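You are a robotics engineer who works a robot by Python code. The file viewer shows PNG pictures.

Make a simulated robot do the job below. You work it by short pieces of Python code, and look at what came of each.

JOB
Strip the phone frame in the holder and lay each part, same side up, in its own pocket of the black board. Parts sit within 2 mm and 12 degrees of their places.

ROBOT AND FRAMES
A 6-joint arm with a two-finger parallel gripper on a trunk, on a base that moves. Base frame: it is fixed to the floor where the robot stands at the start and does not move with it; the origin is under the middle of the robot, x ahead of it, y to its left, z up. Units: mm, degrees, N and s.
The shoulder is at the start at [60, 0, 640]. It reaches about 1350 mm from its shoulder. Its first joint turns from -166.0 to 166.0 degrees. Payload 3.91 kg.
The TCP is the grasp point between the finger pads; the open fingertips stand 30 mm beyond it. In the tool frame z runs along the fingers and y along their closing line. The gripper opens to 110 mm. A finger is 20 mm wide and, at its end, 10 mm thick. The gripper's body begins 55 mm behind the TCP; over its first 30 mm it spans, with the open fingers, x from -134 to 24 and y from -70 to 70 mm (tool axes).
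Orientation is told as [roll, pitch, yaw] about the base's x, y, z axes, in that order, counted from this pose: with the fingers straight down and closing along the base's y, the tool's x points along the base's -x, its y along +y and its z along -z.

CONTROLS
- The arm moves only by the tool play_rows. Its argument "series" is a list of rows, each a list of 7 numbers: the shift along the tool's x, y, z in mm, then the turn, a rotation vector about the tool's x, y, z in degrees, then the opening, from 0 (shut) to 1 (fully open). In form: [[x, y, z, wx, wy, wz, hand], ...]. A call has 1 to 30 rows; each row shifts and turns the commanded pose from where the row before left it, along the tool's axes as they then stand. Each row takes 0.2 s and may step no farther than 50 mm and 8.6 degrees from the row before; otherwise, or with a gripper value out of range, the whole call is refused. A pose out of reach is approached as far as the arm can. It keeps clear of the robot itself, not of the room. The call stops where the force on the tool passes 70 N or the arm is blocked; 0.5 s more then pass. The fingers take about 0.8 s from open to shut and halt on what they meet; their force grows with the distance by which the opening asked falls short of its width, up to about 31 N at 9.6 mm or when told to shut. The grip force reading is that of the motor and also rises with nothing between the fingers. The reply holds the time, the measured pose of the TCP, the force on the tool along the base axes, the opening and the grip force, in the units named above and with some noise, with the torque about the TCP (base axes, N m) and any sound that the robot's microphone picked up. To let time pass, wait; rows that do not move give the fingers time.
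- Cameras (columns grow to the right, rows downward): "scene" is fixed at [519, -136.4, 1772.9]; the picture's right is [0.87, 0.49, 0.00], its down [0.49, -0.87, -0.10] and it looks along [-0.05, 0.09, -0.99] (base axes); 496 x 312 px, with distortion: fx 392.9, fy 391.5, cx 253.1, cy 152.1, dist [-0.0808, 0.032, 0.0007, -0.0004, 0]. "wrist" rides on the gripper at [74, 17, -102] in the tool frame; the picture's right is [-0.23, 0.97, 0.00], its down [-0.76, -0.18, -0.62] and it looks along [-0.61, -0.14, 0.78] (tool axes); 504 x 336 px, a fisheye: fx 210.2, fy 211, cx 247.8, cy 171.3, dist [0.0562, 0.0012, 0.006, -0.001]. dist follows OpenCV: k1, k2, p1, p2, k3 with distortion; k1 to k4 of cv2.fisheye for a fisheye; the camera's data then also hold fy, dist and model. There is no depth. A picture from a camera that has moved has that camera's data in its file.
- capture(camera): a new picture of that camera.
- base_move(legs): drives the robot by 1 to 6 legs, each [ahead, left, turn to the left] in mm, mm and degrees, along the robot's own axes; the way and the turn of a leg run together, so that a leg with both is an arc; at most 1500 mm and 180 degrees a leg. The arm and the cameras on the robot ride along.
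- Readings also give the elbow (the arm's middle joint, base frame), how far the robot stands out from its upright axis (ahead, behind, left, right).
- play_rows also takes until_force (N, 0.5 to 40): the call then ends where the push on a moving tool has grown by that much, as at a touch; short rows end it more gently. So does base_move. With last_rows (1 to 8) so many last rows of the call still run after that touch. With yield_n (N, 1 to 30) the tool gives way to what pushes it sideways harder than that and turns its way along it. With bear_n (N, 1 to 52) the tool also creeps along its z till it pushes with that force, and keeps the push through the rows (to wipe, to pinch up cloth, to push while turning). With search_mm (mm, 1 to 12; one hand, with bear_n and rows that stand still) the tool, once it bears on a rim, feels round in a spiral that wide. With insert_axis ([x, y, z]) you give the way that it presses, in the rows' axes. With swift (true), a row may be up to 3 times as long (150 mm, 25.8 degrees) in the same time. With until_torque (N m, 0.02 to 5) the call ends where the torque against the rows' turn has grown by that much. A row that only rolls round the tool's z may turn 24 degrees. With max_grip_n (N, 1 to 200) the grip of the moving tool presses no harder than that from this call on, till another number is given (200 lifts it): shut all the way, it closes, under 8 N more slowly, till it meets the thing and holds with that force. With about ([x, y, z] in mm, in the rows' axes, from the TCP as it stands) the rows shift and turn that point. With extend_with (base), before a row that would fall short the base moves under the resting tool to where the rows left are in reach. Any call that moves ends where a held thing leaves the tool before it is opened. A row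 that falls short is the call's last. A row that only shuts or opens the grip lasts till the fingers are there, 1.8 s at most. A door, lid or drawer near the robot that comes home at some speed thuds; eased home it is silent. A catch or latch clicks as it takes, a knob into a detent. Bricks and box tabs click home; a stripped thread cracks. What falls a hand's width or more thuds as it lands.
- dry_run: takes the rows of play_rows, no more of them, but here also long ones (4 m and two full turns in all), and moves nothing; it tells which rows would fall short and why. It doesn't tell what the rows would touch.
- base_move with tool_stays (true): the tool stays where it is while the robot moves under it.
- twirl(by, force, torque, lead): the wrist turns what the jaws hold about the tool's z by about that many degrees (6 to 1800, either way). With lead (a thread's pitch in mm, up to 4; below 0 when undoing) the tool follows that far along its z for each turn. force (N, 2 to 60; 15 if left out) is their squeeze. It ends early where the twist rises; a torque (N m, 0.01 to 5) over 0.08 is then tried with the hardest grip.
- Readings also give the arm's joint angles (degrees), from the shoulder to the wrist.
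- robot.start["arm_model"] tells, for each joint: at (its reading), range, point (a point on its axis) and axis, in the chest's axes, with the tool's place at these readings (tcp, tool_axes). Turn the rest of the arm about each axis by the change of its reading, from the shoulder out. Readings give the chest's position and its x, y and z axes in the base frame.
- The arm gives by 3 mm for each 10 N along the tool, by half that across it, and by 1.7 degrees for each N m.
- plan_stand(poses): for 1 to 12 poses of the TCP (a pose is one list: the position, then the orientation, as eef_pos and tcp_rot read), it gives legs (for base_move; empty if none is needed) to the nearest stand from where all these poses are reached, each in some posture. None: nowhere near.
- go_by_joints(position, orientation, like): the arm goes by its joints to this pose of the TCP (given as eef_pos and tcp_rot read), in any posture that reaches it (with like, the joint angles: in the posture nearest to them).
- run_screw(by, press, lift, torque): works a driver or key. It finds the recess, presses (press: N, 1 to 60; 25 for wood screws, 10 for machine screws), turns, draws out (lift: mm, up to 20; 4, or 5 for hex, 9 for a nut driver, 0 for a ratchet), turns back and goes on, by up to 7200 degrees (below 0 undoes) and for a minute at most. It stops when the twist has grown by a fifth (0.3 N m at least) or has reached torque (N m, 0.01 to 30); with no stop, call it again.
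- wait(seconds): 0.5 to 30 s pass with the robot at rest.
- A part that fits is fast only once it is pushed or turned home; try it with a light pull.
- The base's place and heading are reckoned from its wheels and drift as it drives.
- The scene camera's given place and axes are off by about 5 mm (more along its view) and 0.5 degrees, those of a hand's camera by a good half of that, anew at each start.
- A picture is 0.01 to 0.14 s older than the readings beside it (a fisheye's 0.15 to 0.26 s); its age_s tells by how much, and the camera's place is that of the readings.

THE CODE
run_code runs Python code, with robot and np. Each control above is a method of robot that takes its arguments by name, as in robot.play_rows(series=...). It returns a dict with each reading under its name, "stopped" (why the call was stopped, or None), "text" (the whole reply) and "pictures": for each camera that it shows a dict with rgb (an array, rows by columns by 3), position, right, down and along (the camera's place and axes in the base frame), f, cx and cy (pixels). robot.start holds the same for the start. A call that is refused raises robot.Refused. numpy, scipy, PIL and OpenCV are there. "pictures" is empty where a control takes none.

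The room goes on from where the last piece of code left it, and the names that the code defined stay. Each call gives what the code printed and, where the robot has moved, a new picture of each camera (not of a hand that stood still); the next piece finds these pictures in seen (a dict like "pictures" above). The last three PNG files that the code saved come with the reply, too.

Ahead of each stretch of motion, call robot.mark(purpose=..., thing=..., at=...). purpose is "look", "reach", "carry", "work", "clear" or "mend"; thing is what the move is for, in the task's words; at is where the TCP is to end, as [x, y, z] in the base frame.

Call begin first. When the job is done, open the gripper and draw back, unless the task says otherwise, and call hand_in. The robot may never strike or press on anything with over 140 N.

Request:
begin()

```text
The code runs in /workdir/runs/start0.
time: 0.0
eef_pos: [490.7, -382.1, 1103.0]
tcp_rot: [0.0, 0.0, 0.0]
ft_force: [-0.7, 0.1, -0.2]
moment: [0.0, -0.04, 0.0]
width: 110.1
grip_force: 0.0
joint angles: [41.6, -1.7, 0.0, 88.4, 0.1, 93.1, -41.6]
elbow: [81.7, -16.5, 1235.2]
robot x, y, heading: [-1.5, -1.4, -0.3]
stands out: [627.0, 305.0, 305.0, 452.0]
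chest position: [61.1, -0.6, 638.7]
chest axes: [[1.0, 0.0, -0.0024], [0.0, 1.0, 0.0013], [0.0024, -0.0013, 1.0]]
at 0 s; pictures: scene, wrist
```

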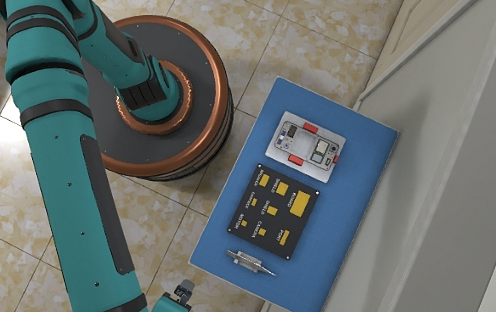

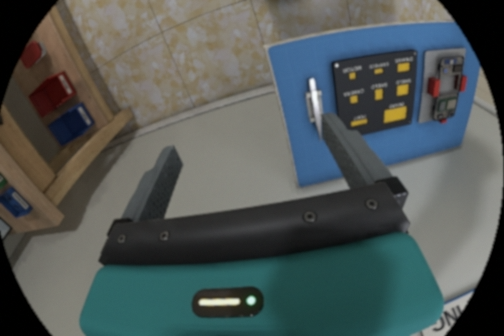

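```python
import cv2, json
from PIL import Image
print(robot.start.keys())
for k,v in robot.start.items():
    if k not in('pictures',): print(k, v)
for k,p in robot.start['pictures'].items():
    print(k, {a:b for a,b in p.items() if a!='rgb'})
def up(p,box,s,name):
    x0,y0,x1,y1=box
    im=p['rgb'][y0:y1,x0:x1]
    im=cv2.resize(im,None,fx=s,fy=s,interpolation=cv2.INTER_CUBIC)
    Image.fromarray(im).save(name)
P=robot.start['pictures']
up(P['scene'],(200,90,380,300),5,'a.png')
up(P['wrist'],(280,20,490,160),5,'b.png')
```

```text
dict_keys(['stopped', 'text', 'time', 'eef_pos', 'tcp_rot', 'ft_force', 'moment', 'width', 'grip_force', 'joint angles', 'elbow', 'robot x, y, heading', 'stands out', 'chest position', 'chest axes', 'pictures', 'arm_model'])
stopped None
text time: 0.0
eef_pos: [490.7, -382.1, 1103.0]
tcp_rot: [0.0, 0.0, 0.0]
ft_force: [-0.7, 0.1, -0.2]
moment: [0.0, -0.04, 0.0]
width: 110.1
grip_force: 0.0
joint angles: [41.6, -1.7, 0.0, 88.4, 0.1, 93.1, -41.6]
elbow: [81.7, -16.5, 1235.2]
robot x, y, heading: [-1.5, -1.4, -0.3]
stands out: [627.0, 305.0, 305.0, 452.0]
chest position: [61.1, -0.6, 638.7]
chest axes: [[1.0, 0.0, -0.0024], [0.0, 1.0, 0.0013], [0.0024, -0.0013, 1.0]]
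time 0.0
eef_pos [490.7, -382.1, 1103.0]
tcp_rot [0.0, 0.0, 0.0]
ft_force [-0.7, 0.1, -0.2]
moment [0.0, -0.04, 0.0]
width 110.1
grip_force 0.0
joint angles [41.6, -1.7, 0.0, 88.4, 0.1, 93.1, -41.6]
elbow [81.7, -16.5, 1235.2]
robot x, y, heading [-1.5, -1.4, -0.3]
stands out [627.0, 305.0, 305.0, 452.0]
chest position [61.1, -0.6, 638.7]
chest axes [[1.0, 0.0, -0.0024], [0.0, 1.0, 0.0013], [0.0024, -0.0013, 1.0]]
arm_model {'at': [41.59, -1.67, 0.0, 88.42, 0.05, 93.14, -41.59], 'range': [[-164.0, 164.0], [-84.0, 118.0], [0.0, 0.0], [2.0, 147.0], [-164.0, 164.0], [-115.0, 115.0], [-172.0, 172.0]], 'point': [[-1.2, 0.6, -149.3], [-1.5, 0.8, 0.7], [-5.8, 4.5, 178.4], [18.7, -17.7, 594.6], [147.4, -131.9, 651.2], [425.1, -378.5, 673.3], [425.5, -378.6, 603.3]], 'axis': [[0.0024, -0.0013, -1.0], [0.6638, 0.7479, 0.0006], [0.0, 0.0, 0.0], [0.6638, 0.7479, 0.0006], [0.7465, -0.6627, 0.0593], [0.6638, 0.7479, 0.0015], [0.0044, -0.0019, -1.0]], 'slides': [False, False, False, False, False, False, False], 'tcp': [426.1, -378.9, 468.3], 'tool_axes': [[-1.0, 0.0001, -0.0044], [0.0001, 1.0, -0.0019], [0.0044, -0.0019, -1.0]]}
scene {'position': array([ 519. , -136.4, 1772.9]), 'right': array([0.8731, 0.4876, 0.    ]), 'down': array([ 0.4851, -0.8686, -0.101 ]), 'along': array([-0.0493,  0.0882, -0.9949]), 'f': 392.9, 'cx': 253.1, 'cy': 152.1, 'fy': 391.5, 'dist': array([-0.0808,  0.032 ,  0.0007, -0.0004,  0.    ]), 'model': 'radial', 'age_s': 0.102}
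wrist {'position': array([ 417.2, -365.1, 1206. ]), 'right': array([2.278e-01, 9.737e-01, 9.000e-04]), 'down': array([ 0.7617, -0.1789,  0.6227]), 'along': array([ 0.6065, -0.1413, -0.7824]), 'f': 210.2, 'cx': 247.8, 'cy': 171.3, 'fy': 211.0, 'dist': array([ 0.0562,  0.0012,  0.006 , -0.001 ]), 'model': 'fisheye', 'age_s': 0.17}
at 0 s; pictures: a.png, b.png
```

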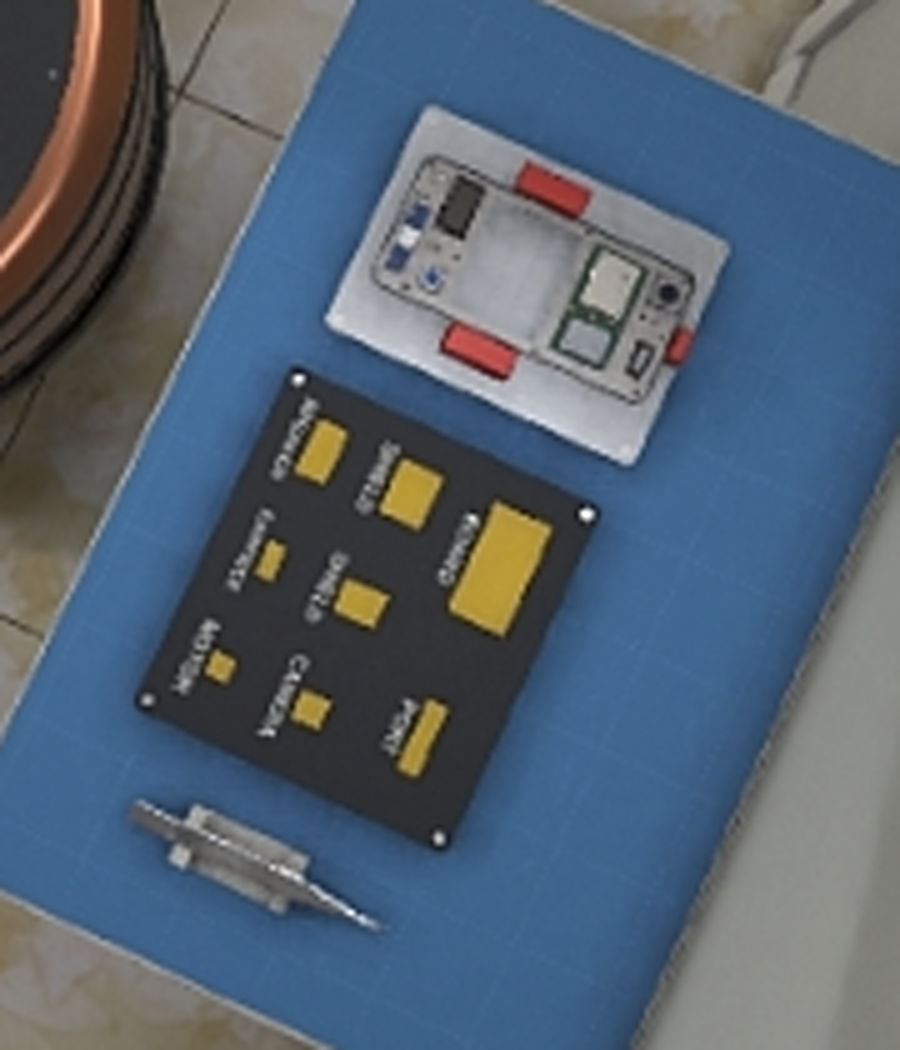

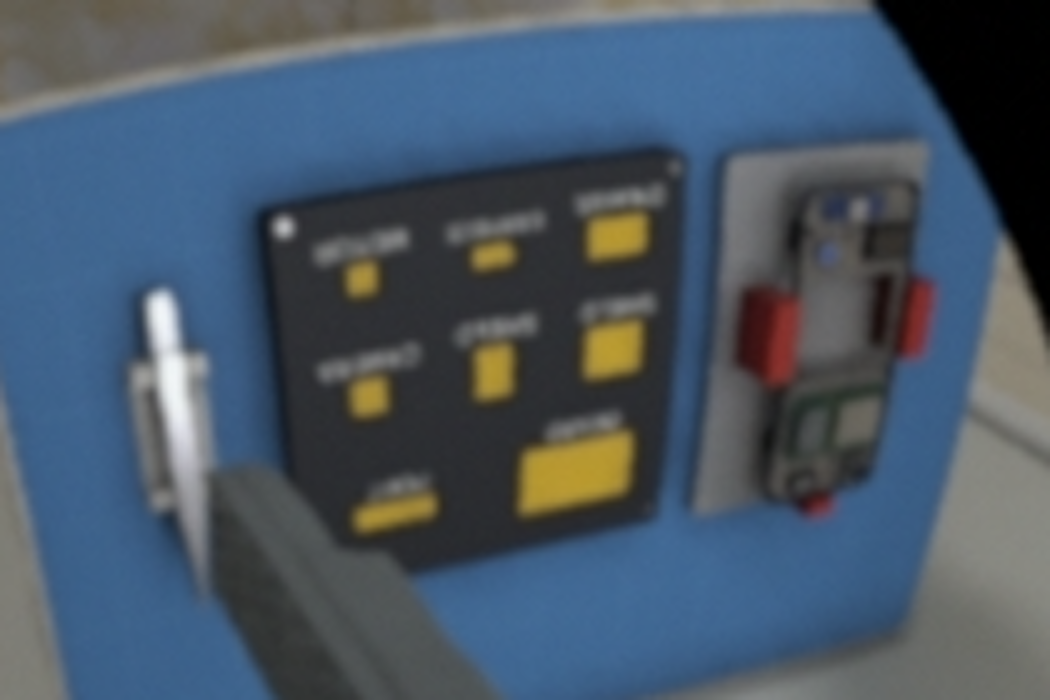

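```python
from scipy.spatial.transform import Rotation as Rot
def cap(cam,n=8):
    ims=[];ps=[]
    for i in range(n):
        r=robot.capture(camera=cam); p=r['pictures'][cam]; ims.append(p['rgb'].astype(np.float32)); ps.append(p)
    p=dict(ps[-1]); p['rgbf']=np.mean(ims,0); p['rgb']=np.clip(p['rgbf']+.5,0,255).astype(np.uint8)
    for k in('position','right','down','along'): p[k]=np.mean([q[k] for q in ps],0)
    p['r']={k:v for k,v in r.items() if k!='pictures'}
    return p
def Rc(p):
    M=np.array([p['right'],p['down'],p['along']],float)
    U,_,V=np.linalg.svd(M); return U@V
def K(p): return np.array([[p['f'],0,p['cx']],[0,p['fy'],p['cy']],[0,0,1.]])
def proj(p,X):
    X=np.asarray(X,float); sh=X.shape[:-1]
    c=(X.reshape(-1,3)-p['position'])@Rc(p).T
    if p['model']=='fisheye':
        r=np.hypot(c[:,0],c[:,1])+1e-12; th=np.arctan2(r,c[:,2]); k=p['dist']
        td=th*(1+k[0]*th**2+k[1]*th**4+k[2]*th**6+k[3]*th**8)
        x=td*c[:,0]/r;y=td*c[:,1]/r
    else:
        a=c[:,0]/c[:,2];b=c[:,1]/c[:,2];r2=a*a+b*b;k=p['dist'];f=1+k[0]*r2+k[1]*r2**2+k[4]*r2**3
        x=a*f+2*k[2]*a*b+k[3]*(r2+2*a*a);y=b*f+k[2]*(r2+2*b*b)+2*k[3]*a*b
    return np.stack([x*p['f']+p['cx'],y*p['fy']+p['cy']],-1).reshape(*sh,2)
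def ray(p,uv):
    uv=np.asarray(uv,float).reshape(-1,1,2)
    if p['model']=='fisheye': n=cv2.fisheye.undistortPoints(uv,K(p),np.array(p['dist'],float))
    else: n=cv2.undistortPoints(uv,K(p),np.array(p['dist'],float))
    d=np.c_[n.reshape(-1,2),np.ones(len(n))]@Rc(p)
    return d/np.linalg.norm(d,axis=1,keepdims=True)
def onz(p,uv,z):
    d=ray(p,uv); return p['position']+d*((z-p['position'][2])/d[:,2])[:,None]
def tri(obs):
    A=np.zeros((3,3));b=np.zeros(3)
    for p,uv in obs:
        d=ray(p,uv)[0];M=np.eye(3)-np.outer(d,d);A+=M;b+=M@p['position']
    X=np.linalg.solve(A,b)
    return X,[np.round(proj(p,X)-uv,2) for p,uv in obs]
S0=cap('scene',12);W0=cap('wrist',12)
print(S0['r']['time'],W0['position'])
def yellow(p,box):
    x0,y0,x1,y1=box
    im=p['rgbf']; s=(im[...,0]+im[...,1])/2-im[...,2]
    m=np.zeros(s.shape,np.uint8); m[y0:y1,x0:x1]=(s[y0:y1,x0:x1]>60)&(im[y0:y1,x0:x1,1]>100)
    n,l,st,c=cv2.connectedComponentsWithStats(m)
    return [(np.round(c[i],2),st[i,4]) for i in range(1,n) if st[i,4]>8]
print(yellow(S0,(230,168,320,255)));print(yellow(W0,(340,55,415,130)))
up(S0,(255,100,355,190),10,'a.png');up(S0,(215,235,290,285),12,'b.png');up(W0,(290,35,480,150),6,'c.png')
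```

```text
Traceback (most recent call last):
  File "code2", line 41, in <module>
    print(S0['r']['time'],W0['position'])
          ~~~~~~~^^^^^^^^
KeyError: 'time'
at 0 s; pictures: none, as the robot has not moved
```

```python
print(S0['r'],W0['position'])
def yellow(p,box):
    x0,y0,x1,y1=box
    im=p['rgbf']; s=(im[...,0]+im[...,1])/2-im[...,2]
    m=np.zeros(s.shape,np.uint8); m[y0:y1,x0:x1]=(s[y0:y1,x0:x1]>60)&(im[y0:y1,x0:x1,1]>100)
    n,l,st,c=cv2.connectedComponentsWithStats(m)
    return [(np.round(c[i],2),st[i,4]) for i in range(1,n) if st[i,4]>8]
print(yellow(S0,(230,168,320,255)));print(yellow(W0,(340,55,415,130)))
up(S0,(255,100,355,190),10,'a.png');up(S0,(215,235,290,285),12,'b.png');up(W0,(290,35,480,150),6,'c.png')
```

```text
{'stopped': None, 'text': 'taken', 'taken': ''} [ 417.2 -365.1 1206. ]
[(array([263.9 , 179.81]), np.int32(68)), (array([281.66, 188.28]), np.int32(97)), (array([299.45, 203.34]), np.int32(286)), (array([253.61, 201.67]), np.int32(18)), (array([271.63, 210.28]), np.int32(57)), (array([243.53, 222.87]), np.int32(15)), (array([261.55, 231.41]), np.int32(29)), (array([283.9 , 237.31]), np.int32(58))]
[(array([403.01,  66.77]), np.int32(84)), (array([378.08,  70.56]), np.int32(25)), (array([352.04,  75.31]), np.int32(26)), (array([402.12,  89.35]), np.int32(103)), (array([378.19,  93.79]), np.int32(67)), (array([353.53,  98.84]), np.int32(38)), (array([394.5 , 114.09]), np.int32(264)), (array([358.42, 122.19]), np.int32(59))]
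at 0 s; pictures: a.png, b.png, c.png
```

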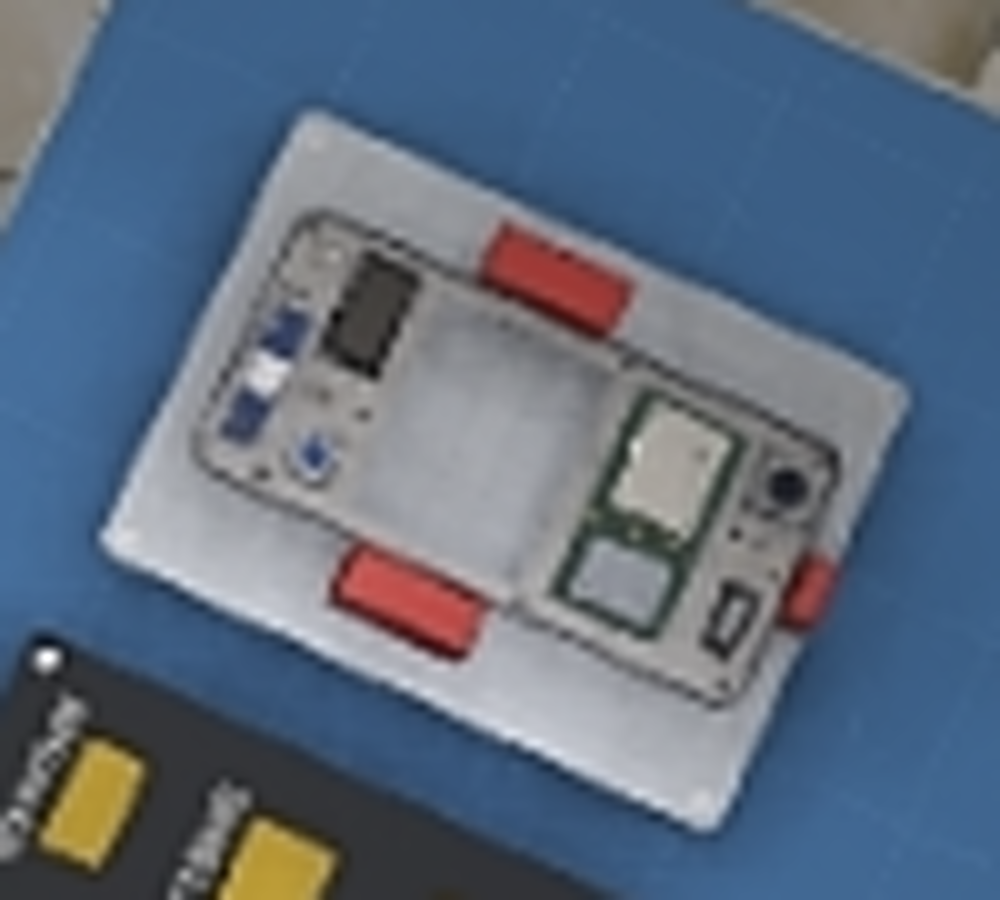

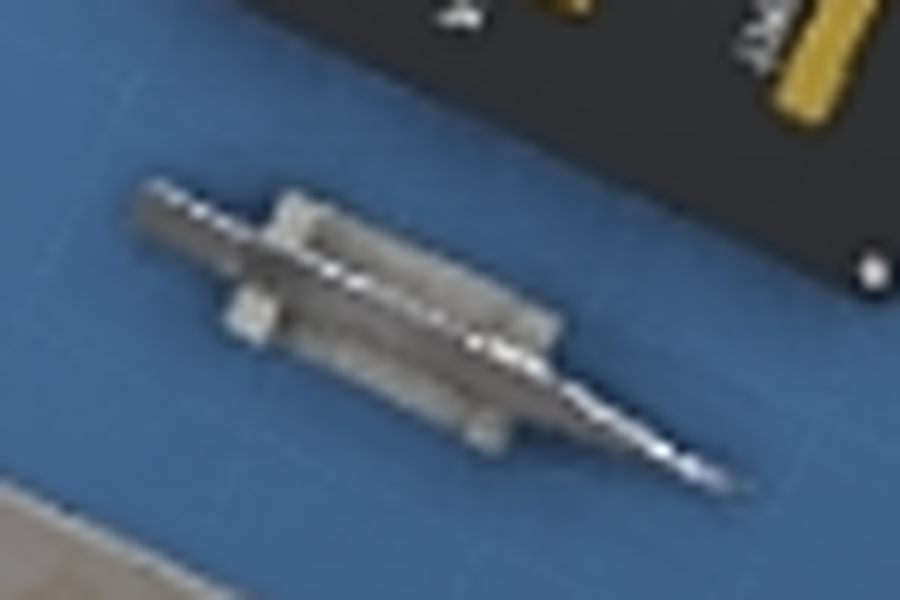

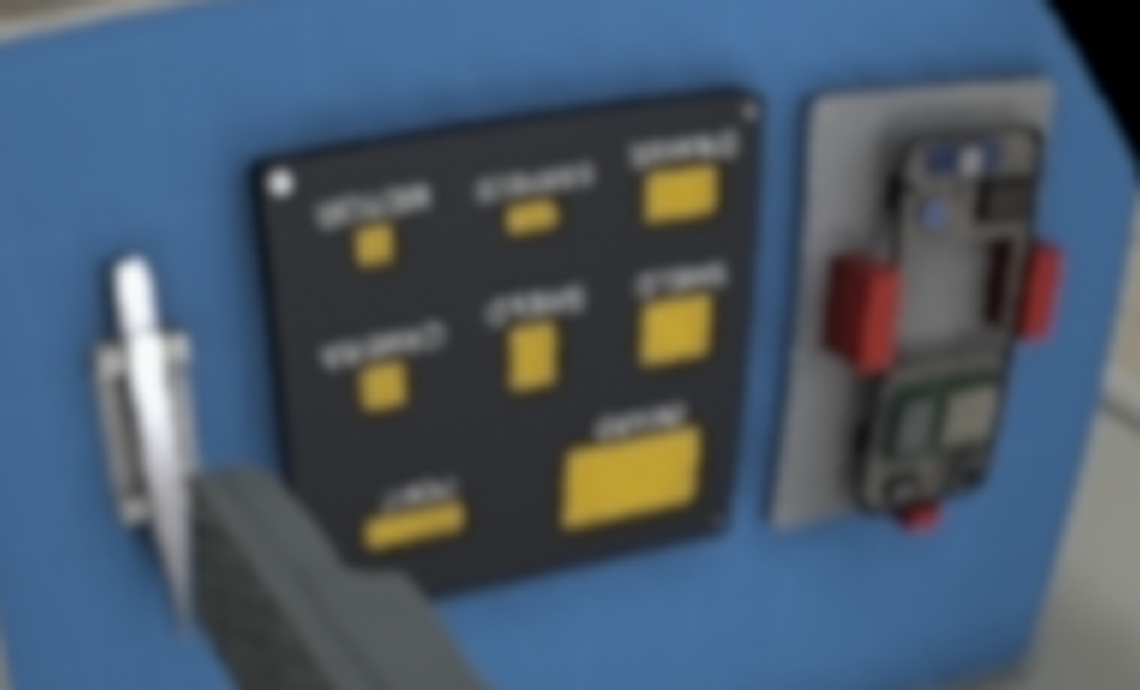

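```python
np.set_printoptions(suppress=True,precision=2,linewidth=160)
names=['speaker','shieldL','board','earpiece','shieldS','motor','camera','port']
su=[[263.9,179.81],[281.66,188.28],[299.45,203.34],[253.61,201.67],[271.63,210.28],[243.53,222.87],[261.55,231.41],[283.9,237.31]]
wu=[[403.01,66.77],[402.12,89.35],[394.5,114.09],[378.08,70.56],[378.19,93.79],[352.04,75.31],[353.53,98.84],[358.42,122.19]]
for n,a,b in zip(names,su,wu): print(n,*tri([(S0,a),(W0,b)]))
def f_(uv,box,s): return [box[0]+(uv[0]+.5)/s-.5,box[1]+(uv[1]+.5)/s-.5]
bs=(255,100);bw=(290,35);bt=(215,235)
for n,a,b in [('motor',(312,455),(935,212)),('port',(265,372),(972,160)),('shieldL',(675,468),(968,418)),('shieldS',(620,582),(915,425)),('plate1',(103,543),(810,95)),('plate2',(712,835),(775,527))]:
    print(n,*tri([(S0,f_(a,bs,10)),(W0,f_(b,bw,6))]))
for n,a,b in [('tw tail',(140,200),(130,258)),('tw tip',(750,490),(188,632)),('post',(252,312),(107,355))]:
    print(n,*tri([(S0,f_(a,bt,12)),(W0,f_(b,bw,6))]))
def ortho(p,x0,x1,y0,y1,z,s=4,key='rgbf'):
    # picture: up=+x, left=+y
    xs=np.arange(x1,x0,-1/s); ys=np.arange(y1,y0,-1/s)
    X,Y=np.meshgrid(xs,ys,indexing='ij')
    uv=proj(p,np.stack([X,Y,np.full_like(X,z)],-1)).astype(np.float32)
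    src=p[key] if key in p else p['rgb'].astype(np.float32)
    return cv2.remap(src,uv[...,0],uv[...,1],cv2.INTER_CUBIC)
def grid(im,x0,x1,y0,y1,s,step=10,gain=1.):
    im=np.clip(im*gain,0,255).astype(np.uint8).copy()
    for x in np.arange(np.ceil(x0/step)*step,x1,step):
        r=int(round((x1-x)*s)); cv2.line(im,(0,r),(8,r),(255,0,255),1); cv2.putText(im,'%g'%x,(9,r+4),0,.38,(255,255,0),1)
    for y in np.arange(np.ceil(y0/step)*step,y1,step):
        c=int(round((y1-y)*s)); cv2.line(im,(c,0),(c,8),(255,0,255),1); cv2.putText(im,'%g'%y,(c-12,20),0,.38,(255,255,0),1)
    return im
def save(im,name): Image.fromarray(np.clip(im,0,255).astype(np.uint8)).save(name)
```

```text
speaker [522.89 -97.86 852.73] [array([-1.31, -1.56]), array([-0.9 ,  2.38])]
shieldL [568.63 -94.37 851.07] [array([-1.28, -1.81]), array([-1.11,  2.37])]
board [ 622.36 -104.32  848.2 ] [array([-1.12, -1.99]), array([-1.26,  2.2 ])]
earpiece [ 526.45 -153.67  853.28] [array([-1.33, -1.8 ]), array([-1.05,  2.66])]
shieldS [ 572.71 -150.1   850.67] [array([-1.26, -2.08]), array([-1.31,  2.63])]
motor [ 529.83 -207.24  854.65] [array([-1.27, -2.03]), array([-1.23,  2.88])]
camera [ 575.94 -203.63  851.66] [array([-1.14, -2.29]), array([-1.49,  2.76])]
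port [ 628.44 -190.16  848.46] [array([-0.96, -2.36]), array([-1.58,  2.43])]
motor [527.75  -3.77 870.83] [array([-1.4 , -1.49]), array([-0.9 ,  2.25])]
port [509.42   7.18 873.89] [array([-1.27, -1.26]), array([-0.76,  2.01])]
shieldL [603.63  35.12 869.57] [array([-1.09, -1.4 ]), array([-0.88,  1.67])]
shieldS [604.1    5.64 870.84] [array([-1.31, -1.75]), array([-1.1,  2.1])]
plate1 [494.75 -43.1  847.38] [array([-1.47, -1.46]), array([-0.79,  2.44])]
plate2 [653.02 -31.95 847.53] [array([-1.4 , -2.29]), array([-1.41,  2.4 ])]
tw tail [ 525.79 -282.35  851.93] [array([-1.36, -2.83]), array([-1.79,  3.78])]
tw tip [ 656.66 -272.48  846.67] [array([-0.69, -3.32]), array([-2.35,  2.89])]
post [ 555.83 -291.06  845.  ] [array([-1.07, -2.93]), array([-1.98,  3.41])]
at 0 s; pictures: none, as the robot has not moved
```

```python
b=(470,690,-320,90)
save(grid(ortho(S0,*b,850,3),*b,3,20),'a.png')
b=(485,665,-50,80)
save(grid(ortho(S0,*b,870,6),*b,6,10),'b.png')
save(cv2.resize(W0['rgbf'],None,fx=2.5,fy=2.5,interpolation=cv2.INTER_CUBIC),'c.png')
```

```text
at 0 s; pictures: a.png, b.png, c.png
```

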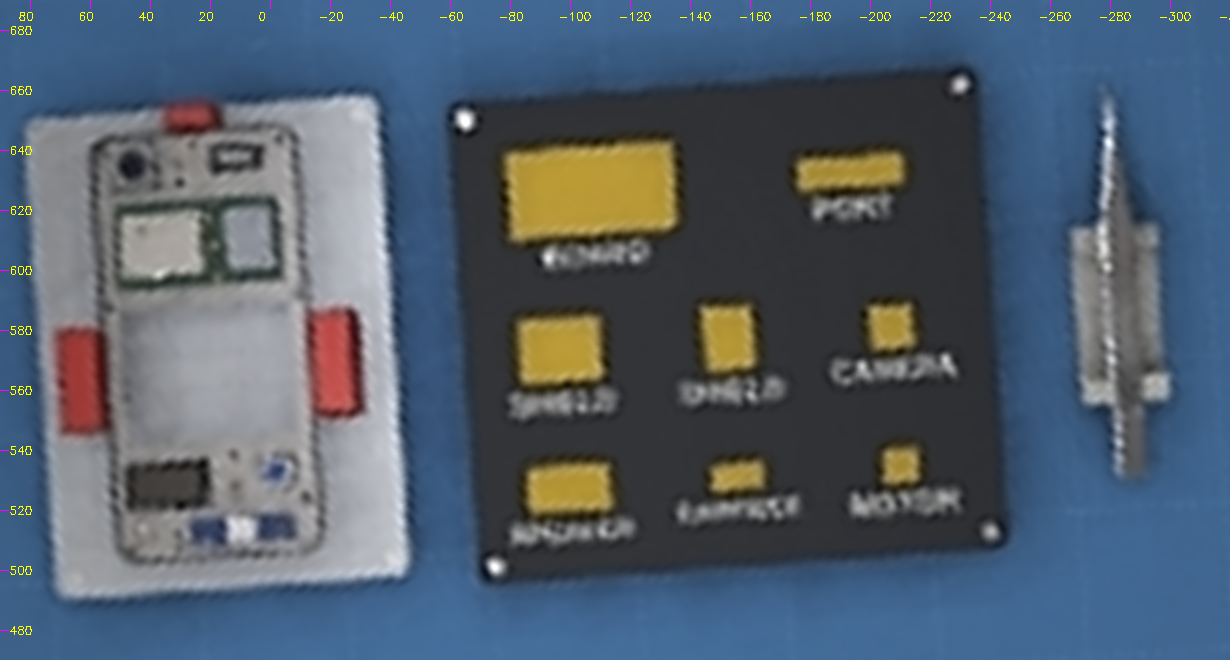

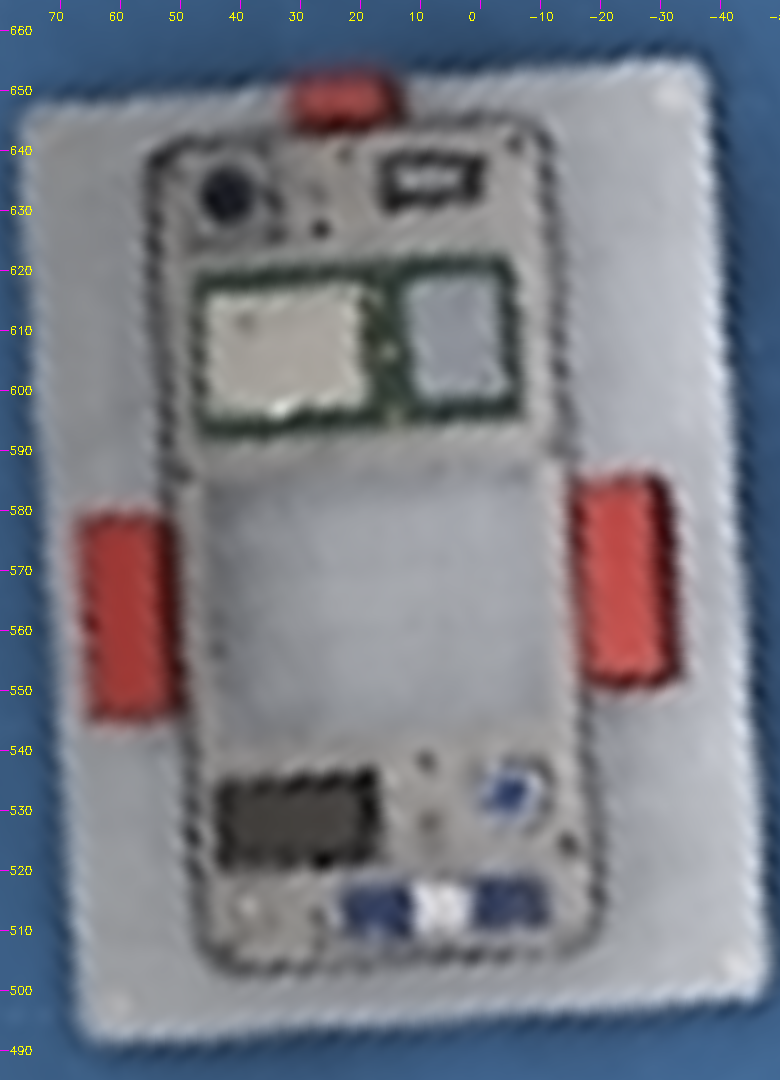

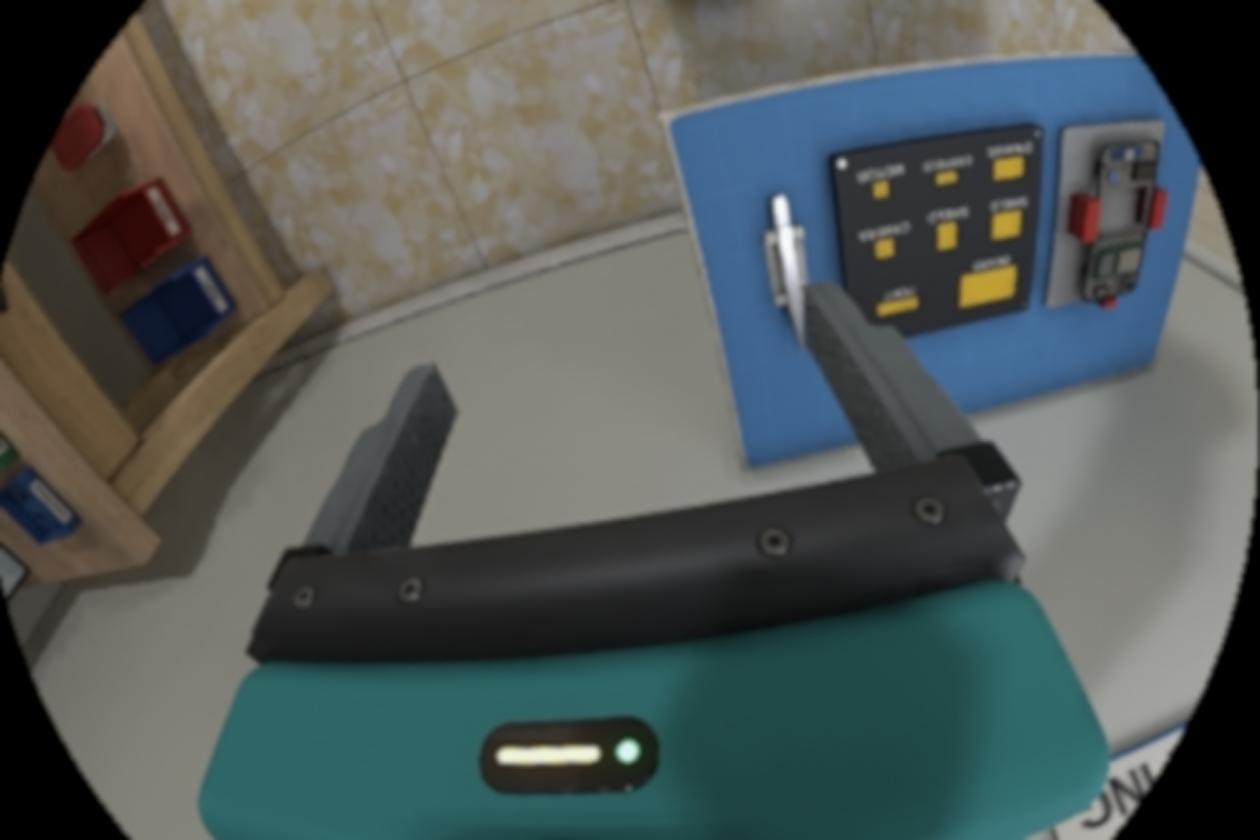

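```python
print('table corners',onz(S0,[[278,76],[399,130],[189,262]],840))
print('wall foot',onz(S0,[[355,108],[265,305]],0))
print('wall foot wrist',onz(W0,[[140,128],[200,103],[265,86]],0))
D0=np.diag([-1.,1,-1])
def Rt(rpy): return Rot.from_euler('xyz',rpy,degrees=True).as_matrix()@D0
def rpy(R): return Rot.from_matrix(R@D0).as_euler('xyz',degrees=True)
class St: pass
C=St(); C.p=np.array(robot.start['eef_pos'],float); C.R=Rt([0,0,0]); C.h=1.0
def mkrows(way,step=40,ang=7.5,ease=True,nmin=1):
    # way: list of (pos,R,hand); straight legs, evenly divided
    rows=[];p=C.p.copy();R=C.R.copy();h=C.h
    for (q,Q,g) in way:
        q=np.array(q,float); rv=Rot.from_matrix(R.T@Q).as_rotvec()
        n=int(max(nmin,np.ceil(np.linalg.norm(q-p)/step),np.ceil(np.degrees(np.linalg.norm(rv))/ang)))
        p0,R0,h0=p.copy(),R.copy(),h
        for i in range(1,n+1):
            t=i/n; pn=p0+(q-p0)*t; Rn=R0@Rot.from_rotvec(rv*t).as_matrix(); h=h0+(g-h0)*t
            rows.append([*(R.T@(pn-p)),*np.degrees(Rot.from_matrix(R.T@Rn).as_rotvec()),float(np.clip(h,0,1))]); p,R=pn,Rn
    return [[float(v) for v in r] for r in rows],p,R,h
LOG=[]
def show(r):
    print('t',r.get('time'),'pos',r['eef_pos'],'rot',r['tcp_rot'],'F',r['ft_force'],'M',r['moment'],'w',r['width'],'gf',r['grip_force'],'stop',r['stopped'])
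    for l in r['text'].split('\n'):
        if 'sound' in l.lower() or 'heard' in l.lower(): print('  ',l)
def go(way,step=40,ang=7.5,hold=0,nmin=1,**kw):
    rows,p,R,h=mkrows(way,step,ang,nmin=nmin)
    rows+=[[0,0,0,0,0,0,h]]*hold
    r=robot.play_rows(series=rows,**kw)
    if r['stopped']:
        C.p=np.array(r['eef_pos'],float);C.R=R;C.h=h
    else: C.p,C.R,C.h=p,R,h
    LOG.append({k:v for k,v in r.items() if k!='pictures'}); C.r=r; show(r); return r
rows,_,_,_=mkrows([([570,-210,985],Rt([0,0,30]),.6),([595,-90,945],Rt([0,0,65]),.45),([605,30,935],Rt([0,0,94]),.33)])
print(len(rows)); print(robot.dry_run(series=rows)['text'])
```

```text
table corners [[ 434.45  139.79  840.  ]
 [ 755.71  166.41  840.  ]
 [ 468.33 -353.    840.  ]]
wall foot [[ 741.97  429.8     0.  ]
 [ 808.73 -547.38    0.  ]]
wall foot wrist [[  819.64 -1210.79     0.  ]
 [  774.76  -744.13     0.  ]
 [  766.15  -344.02     0.  ]]
15
every row is in reach
at 0 s; pictures: scene, wrist
```

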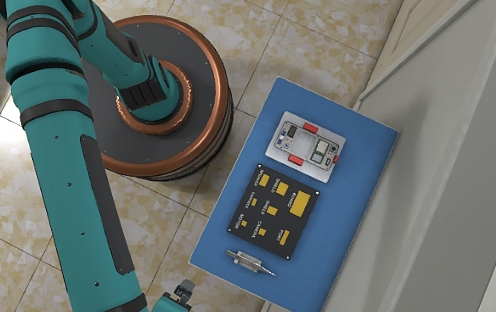

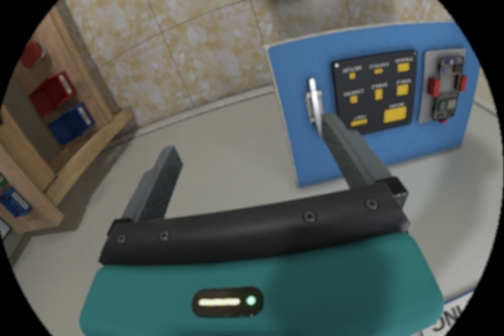

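```python
robot.mark(purpose='reach',thing='large shield in the phone frame',at=[605,30,935])
go([([555,-220,975],Rt([0,0,36]),.65)],hold=1)
W1=cap('wrist',10)
save(cv2.resize(W1['rgbf'],None,fx=2.5,fy=2.5,interpolation=cv2.INTER_CUBIC),'a.png')
print(W1['position'],C.r['joint angles'])
```

```text
t 2.6 pos [555.4, -218.7, 978.7] rot [-0.1, 0.3, 35.7] F [-0.1, -0.3, 0.2] M [0.0, -0.02, -0.01] w 71.9 gf 0.1 stop None
[ 483.7 -246.9 1079.7] [23.8, -5.3, 0.0, 105.3, -0.2, 79.9, -59.5]
at 3 s; pictures: scene, wrist, a.png
```

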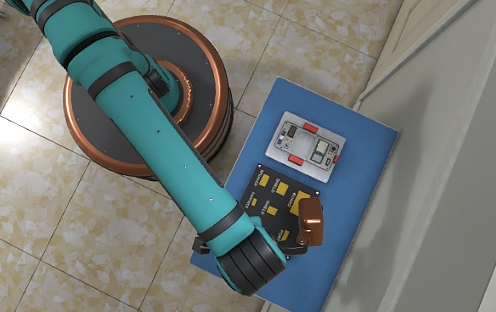

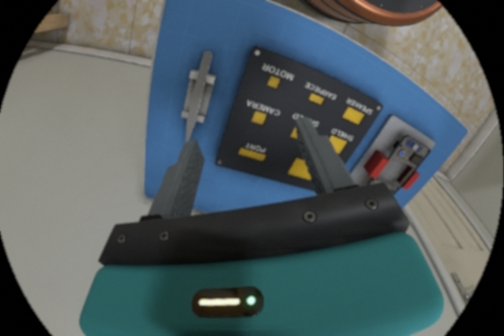

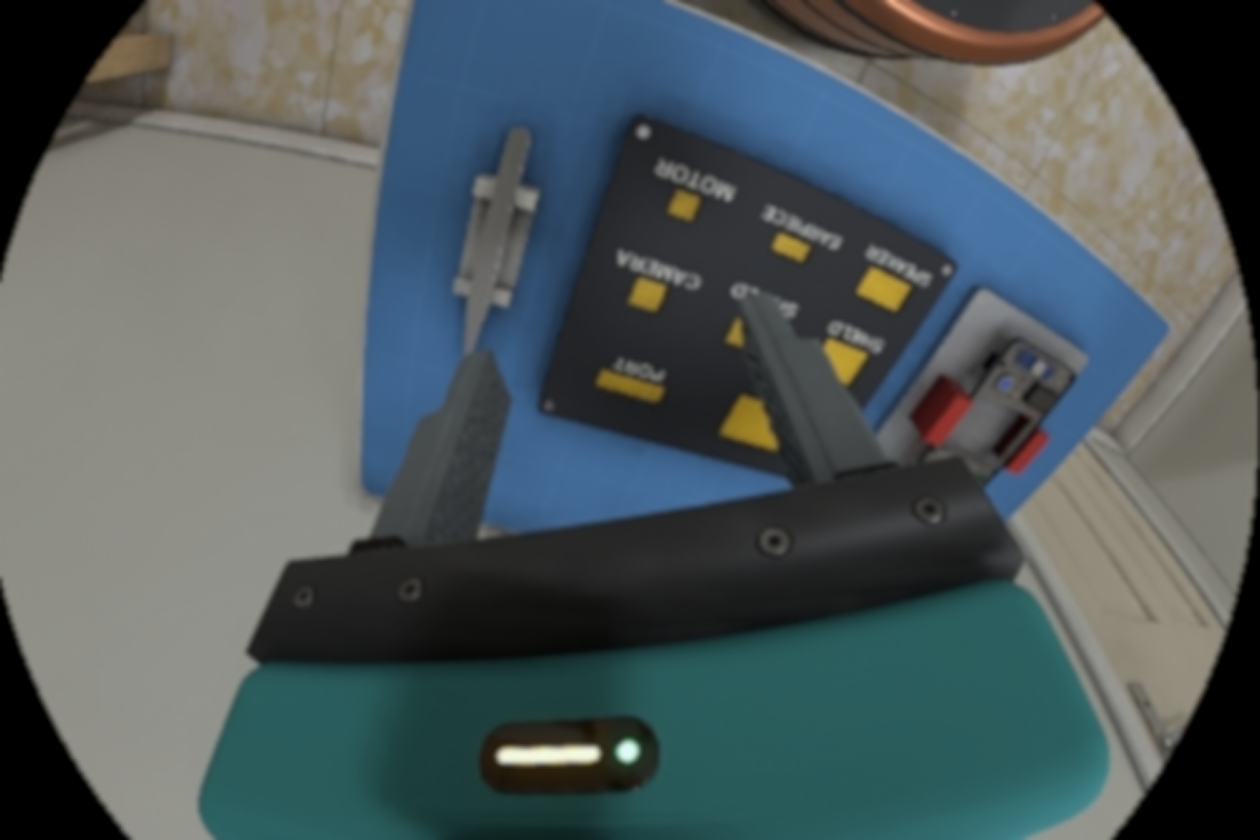

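```python
up(W1,(160,40,240,160),8,'a.png');up(W1,(210,40,440,200),5,'b.png')
W1b=cap('wrist',3)
print(W1b['position'],W1b['along'],W1b['right'])
print(robot.capture(camera='wrist')['pictures']['wrist']['position'])
print(C.r['text'])
```

```text
[ 483.7 -246.9 1079.7] [ 0.57  0.24 -0.79] [-0.39  0.92 -0.  ]
[ 483.7 -246.9 1079.7]
time: 2.6
eef_pos: [555.4, -218.7, 978.7]
tcp_rot: [-0.1, 0.3, 35.7]
ft_force: [-0.1, -0.3, 0.2]
moment: [0.0, -0.02, -0.01]
width: 71.9
grip_force: 0.1
joint angles: [23.8, -5.3, 0.0, 105.3, -0.2, 79.9, -59.5]
elbow: [54.9, 3.8, 1233.7]
joints allow a turn about the tool's z of: [230.0, -110.0]
robot x, y, heading: [-1.5, -1.4, -0.3]
stands out: [667.0, 305.0, 305.0, 305.0]
chest position: [61.1, -0.2, 638.7]
chest axes: [[1.0, 0.0, -0.0024], [0.0, 1.0, 0.0006], [0.0024, -0.0006, 1.0]]
at 3 s; pictures: a.png, b.png
```

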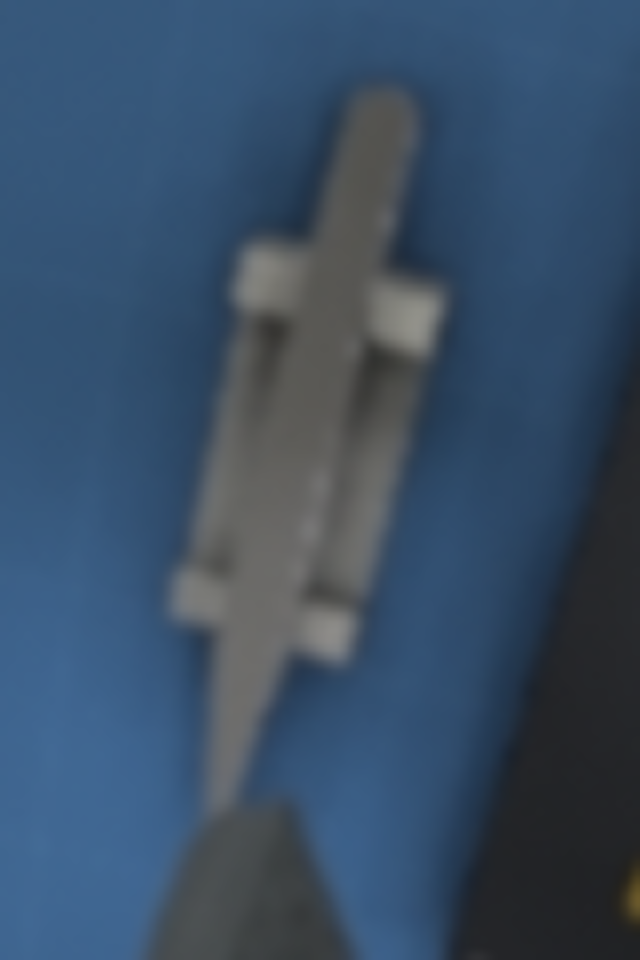

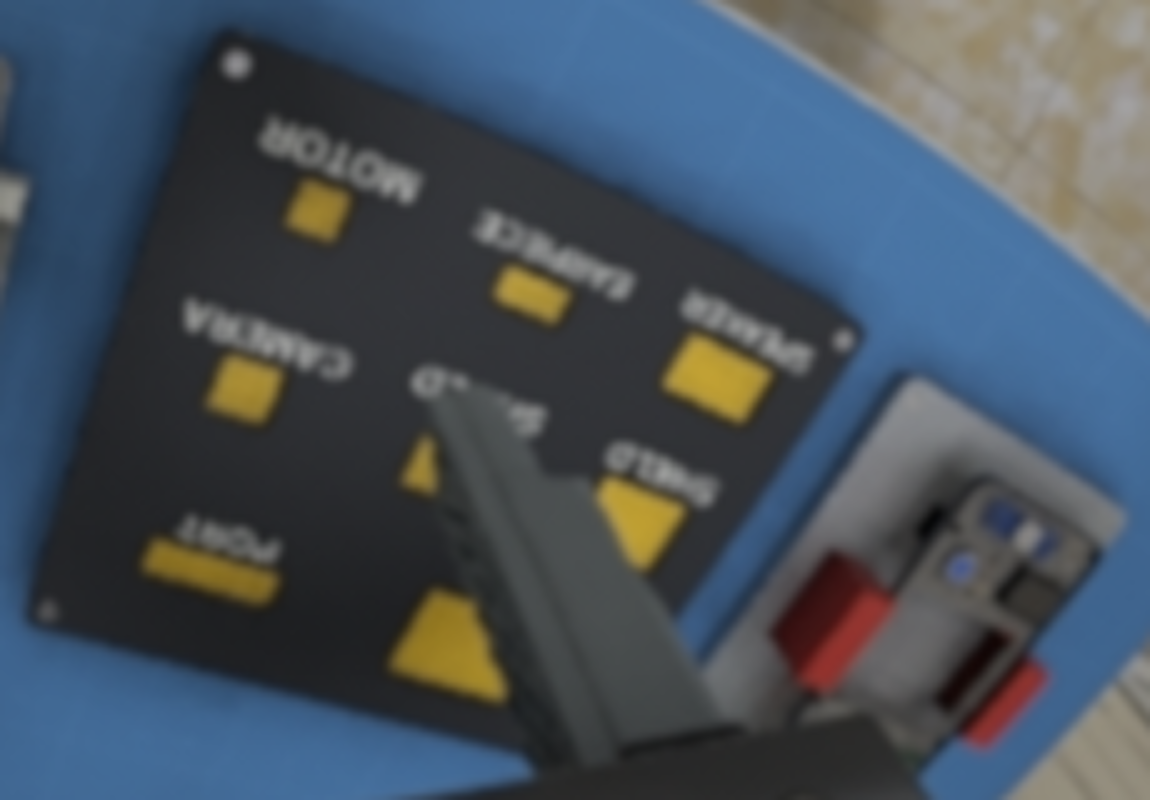

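```python
go([([585,-85,942],Rt([0,0,70]),.46)],hold=1)
W2=cap('wrist',10)
save(cv2.resize(W2['rgbf'],None,fx=2.5,fy=2.5,interpolation=cv2.INTER_CUBIC),'a.png')
print(W2['position'],C.r['joint angles'])
```

```text
t 4.4 pos [585.4, -83.7, 944.3] rot [0.2, 0.0, 70.0] F [0.1, -0.4, 0.6] M [0.03, -0.05, -0.03] w 50.7 gf 0.1 stop None
[ 544.6 -146.8 1047. ] [9.1, -5.7, 0.0, 109.2, 0.1, 76.5, -79.2]
at 4 s; pictures: scene, wrist, a.png
```

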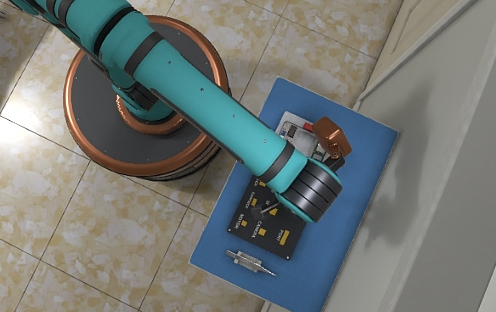

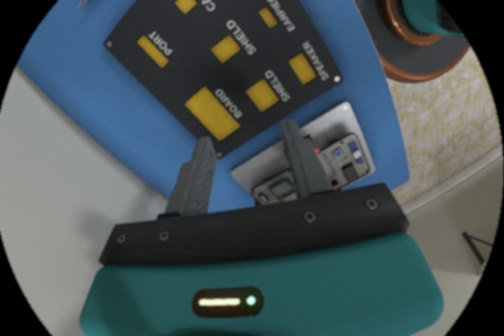

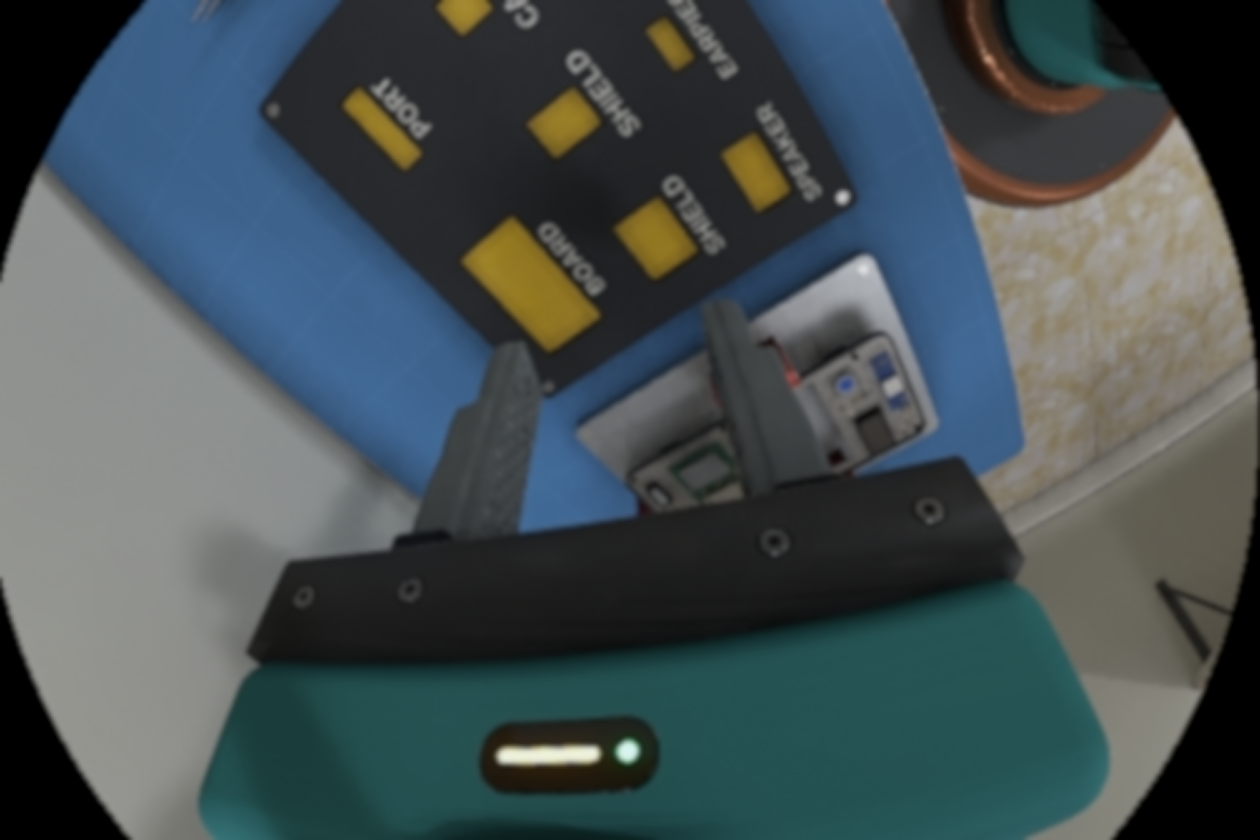

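```python
def yel(p,thr=45):
    im=p['rgbf']; s=(im[...,0]+im[...,1])/2-im[...,2]
    m=((s>thr)&(im[...,1]>0.72*im[...,0])).astype(np.uint8)
    n,l,st,c=cv2.connectedComponentsWithStats(m)
    return [(np.round(c[i],2),int(st[i,4])) for i in range(1,n) if st[i,4]>15]
for w in (W1,W2): print(yel(w))
F=lambda u,v:[(u+.5)/2.5-.5,(v+.5)/2.5-.5]
for n,o in [('screw motor',[(W0,F(842,163)),(W1,F(643,131))]),('screw spk',[(W1,F(946,270)),(W2,F(843,197))]),('screw port',[(W1,F(549,405)),(W2,F(273,110))]),
 ('motor',[(W0,f_((935,212),bw,6)),(W1,F(1006,383)),(W2,F(846,384))]),('port',[(W0,f_((972,160),bw,6)),(W1,F(1039,368)),(W2,F(892,386))]),
 ('pk spk',[(W0,wu[0]),(W1,F(884,288)),(W2,F(756,172))]),('pk port',[(W0,wu[7]),(W1,F(630,385)),(W2,F(382,128))])]:
    print(n,*tri(o))
```

```text
[(array([359.86,   2.81]), 21), (array([273.22,  81.7 ]), 94), (array([315.82,  98.39]), 101), (array([352.9 , 115.11]), 237), (array([258.63, 117.27]), 135), (array([293.9 , 133.37]), 41), (array([337.61, 143.41]), 189), (array([251.31, 153.9 ]), 166), (array([299.6 , 169.35]), 303)]
[(array([185.29,   4.66]), 189), (array([267.65,  17.08]), 167), (array([152.29,  51.14]), 366), (array([225.36,  48.66]), 417), (array([302.05,  68.41]), 425), (array([262.04,  95.02]), 562), (array([211.61, 113.64]), 1390)]
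screw motor [ 505.31 -228.49  843.8 ] [array([ 0.13, -0.33]), array([-0.46,  0.37])]
screw spk [494.26 -60.4  843.24] [array([-0.24,  0.04]), array([0.31, 0.09])]
screw port [ 657.66 -218.76  843.64] [array([-0.76,  1.15]), array([ 1.76, -0.83])]
motor [526.55  12.18 859.35] [array([ 0.68, -0.21]), array([-0.92,  0.08]), array([ 0.13, -0.39])]
port [507.63  21.39 864.01] [array([ 0.62, -0.25]), array([-0.9 ,  0.21]), array([ 0.18, -0.43])]
pk spk [521.02 -85.83 840.64] [array([ 0.48, -0.48]), array([-1.23,  0.43]), array([ 0.41, -0.09])]
pk port [ 629.28 -181.91  839.51] [array([0.22, 0.23]), array([-0.88,  0.29]), array([ 1.46, -0.37])]
at 4 s; pictures: none, as the robot has not moved
```

```python
C.p=C.p+np.array([0.4,1.3,2.5])
go([([603,44,920],Rt([0,0,94]),.33)],hold=1)
W3=cap('wrist',12)
save(cv2.resize(W3['rgbf'],None,fx=2.5,fy=2.5,interpolation=cv2.INTER_CUBIC),'a.png')
up(W3,(190,70,400,210),6,'b.png')
print(W3['position'],C.r['joint angles'])
```

```text
t 5.9 pos [601.6, 44.8, 919.3] rot [0.0, 0.2, 94.0] F [0.4, -0.5, 0.5] M [-0.03, -0.02, 0.01] w 36.7 gf 0.1 stop None
[ 590.8  -31.4 1024.3] [-4.7, -4.2, 0.0, 110.3, -0.1, 73.8, -89.3]
at 6 s; pictures: scene, wrist, a.png, b.png
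```

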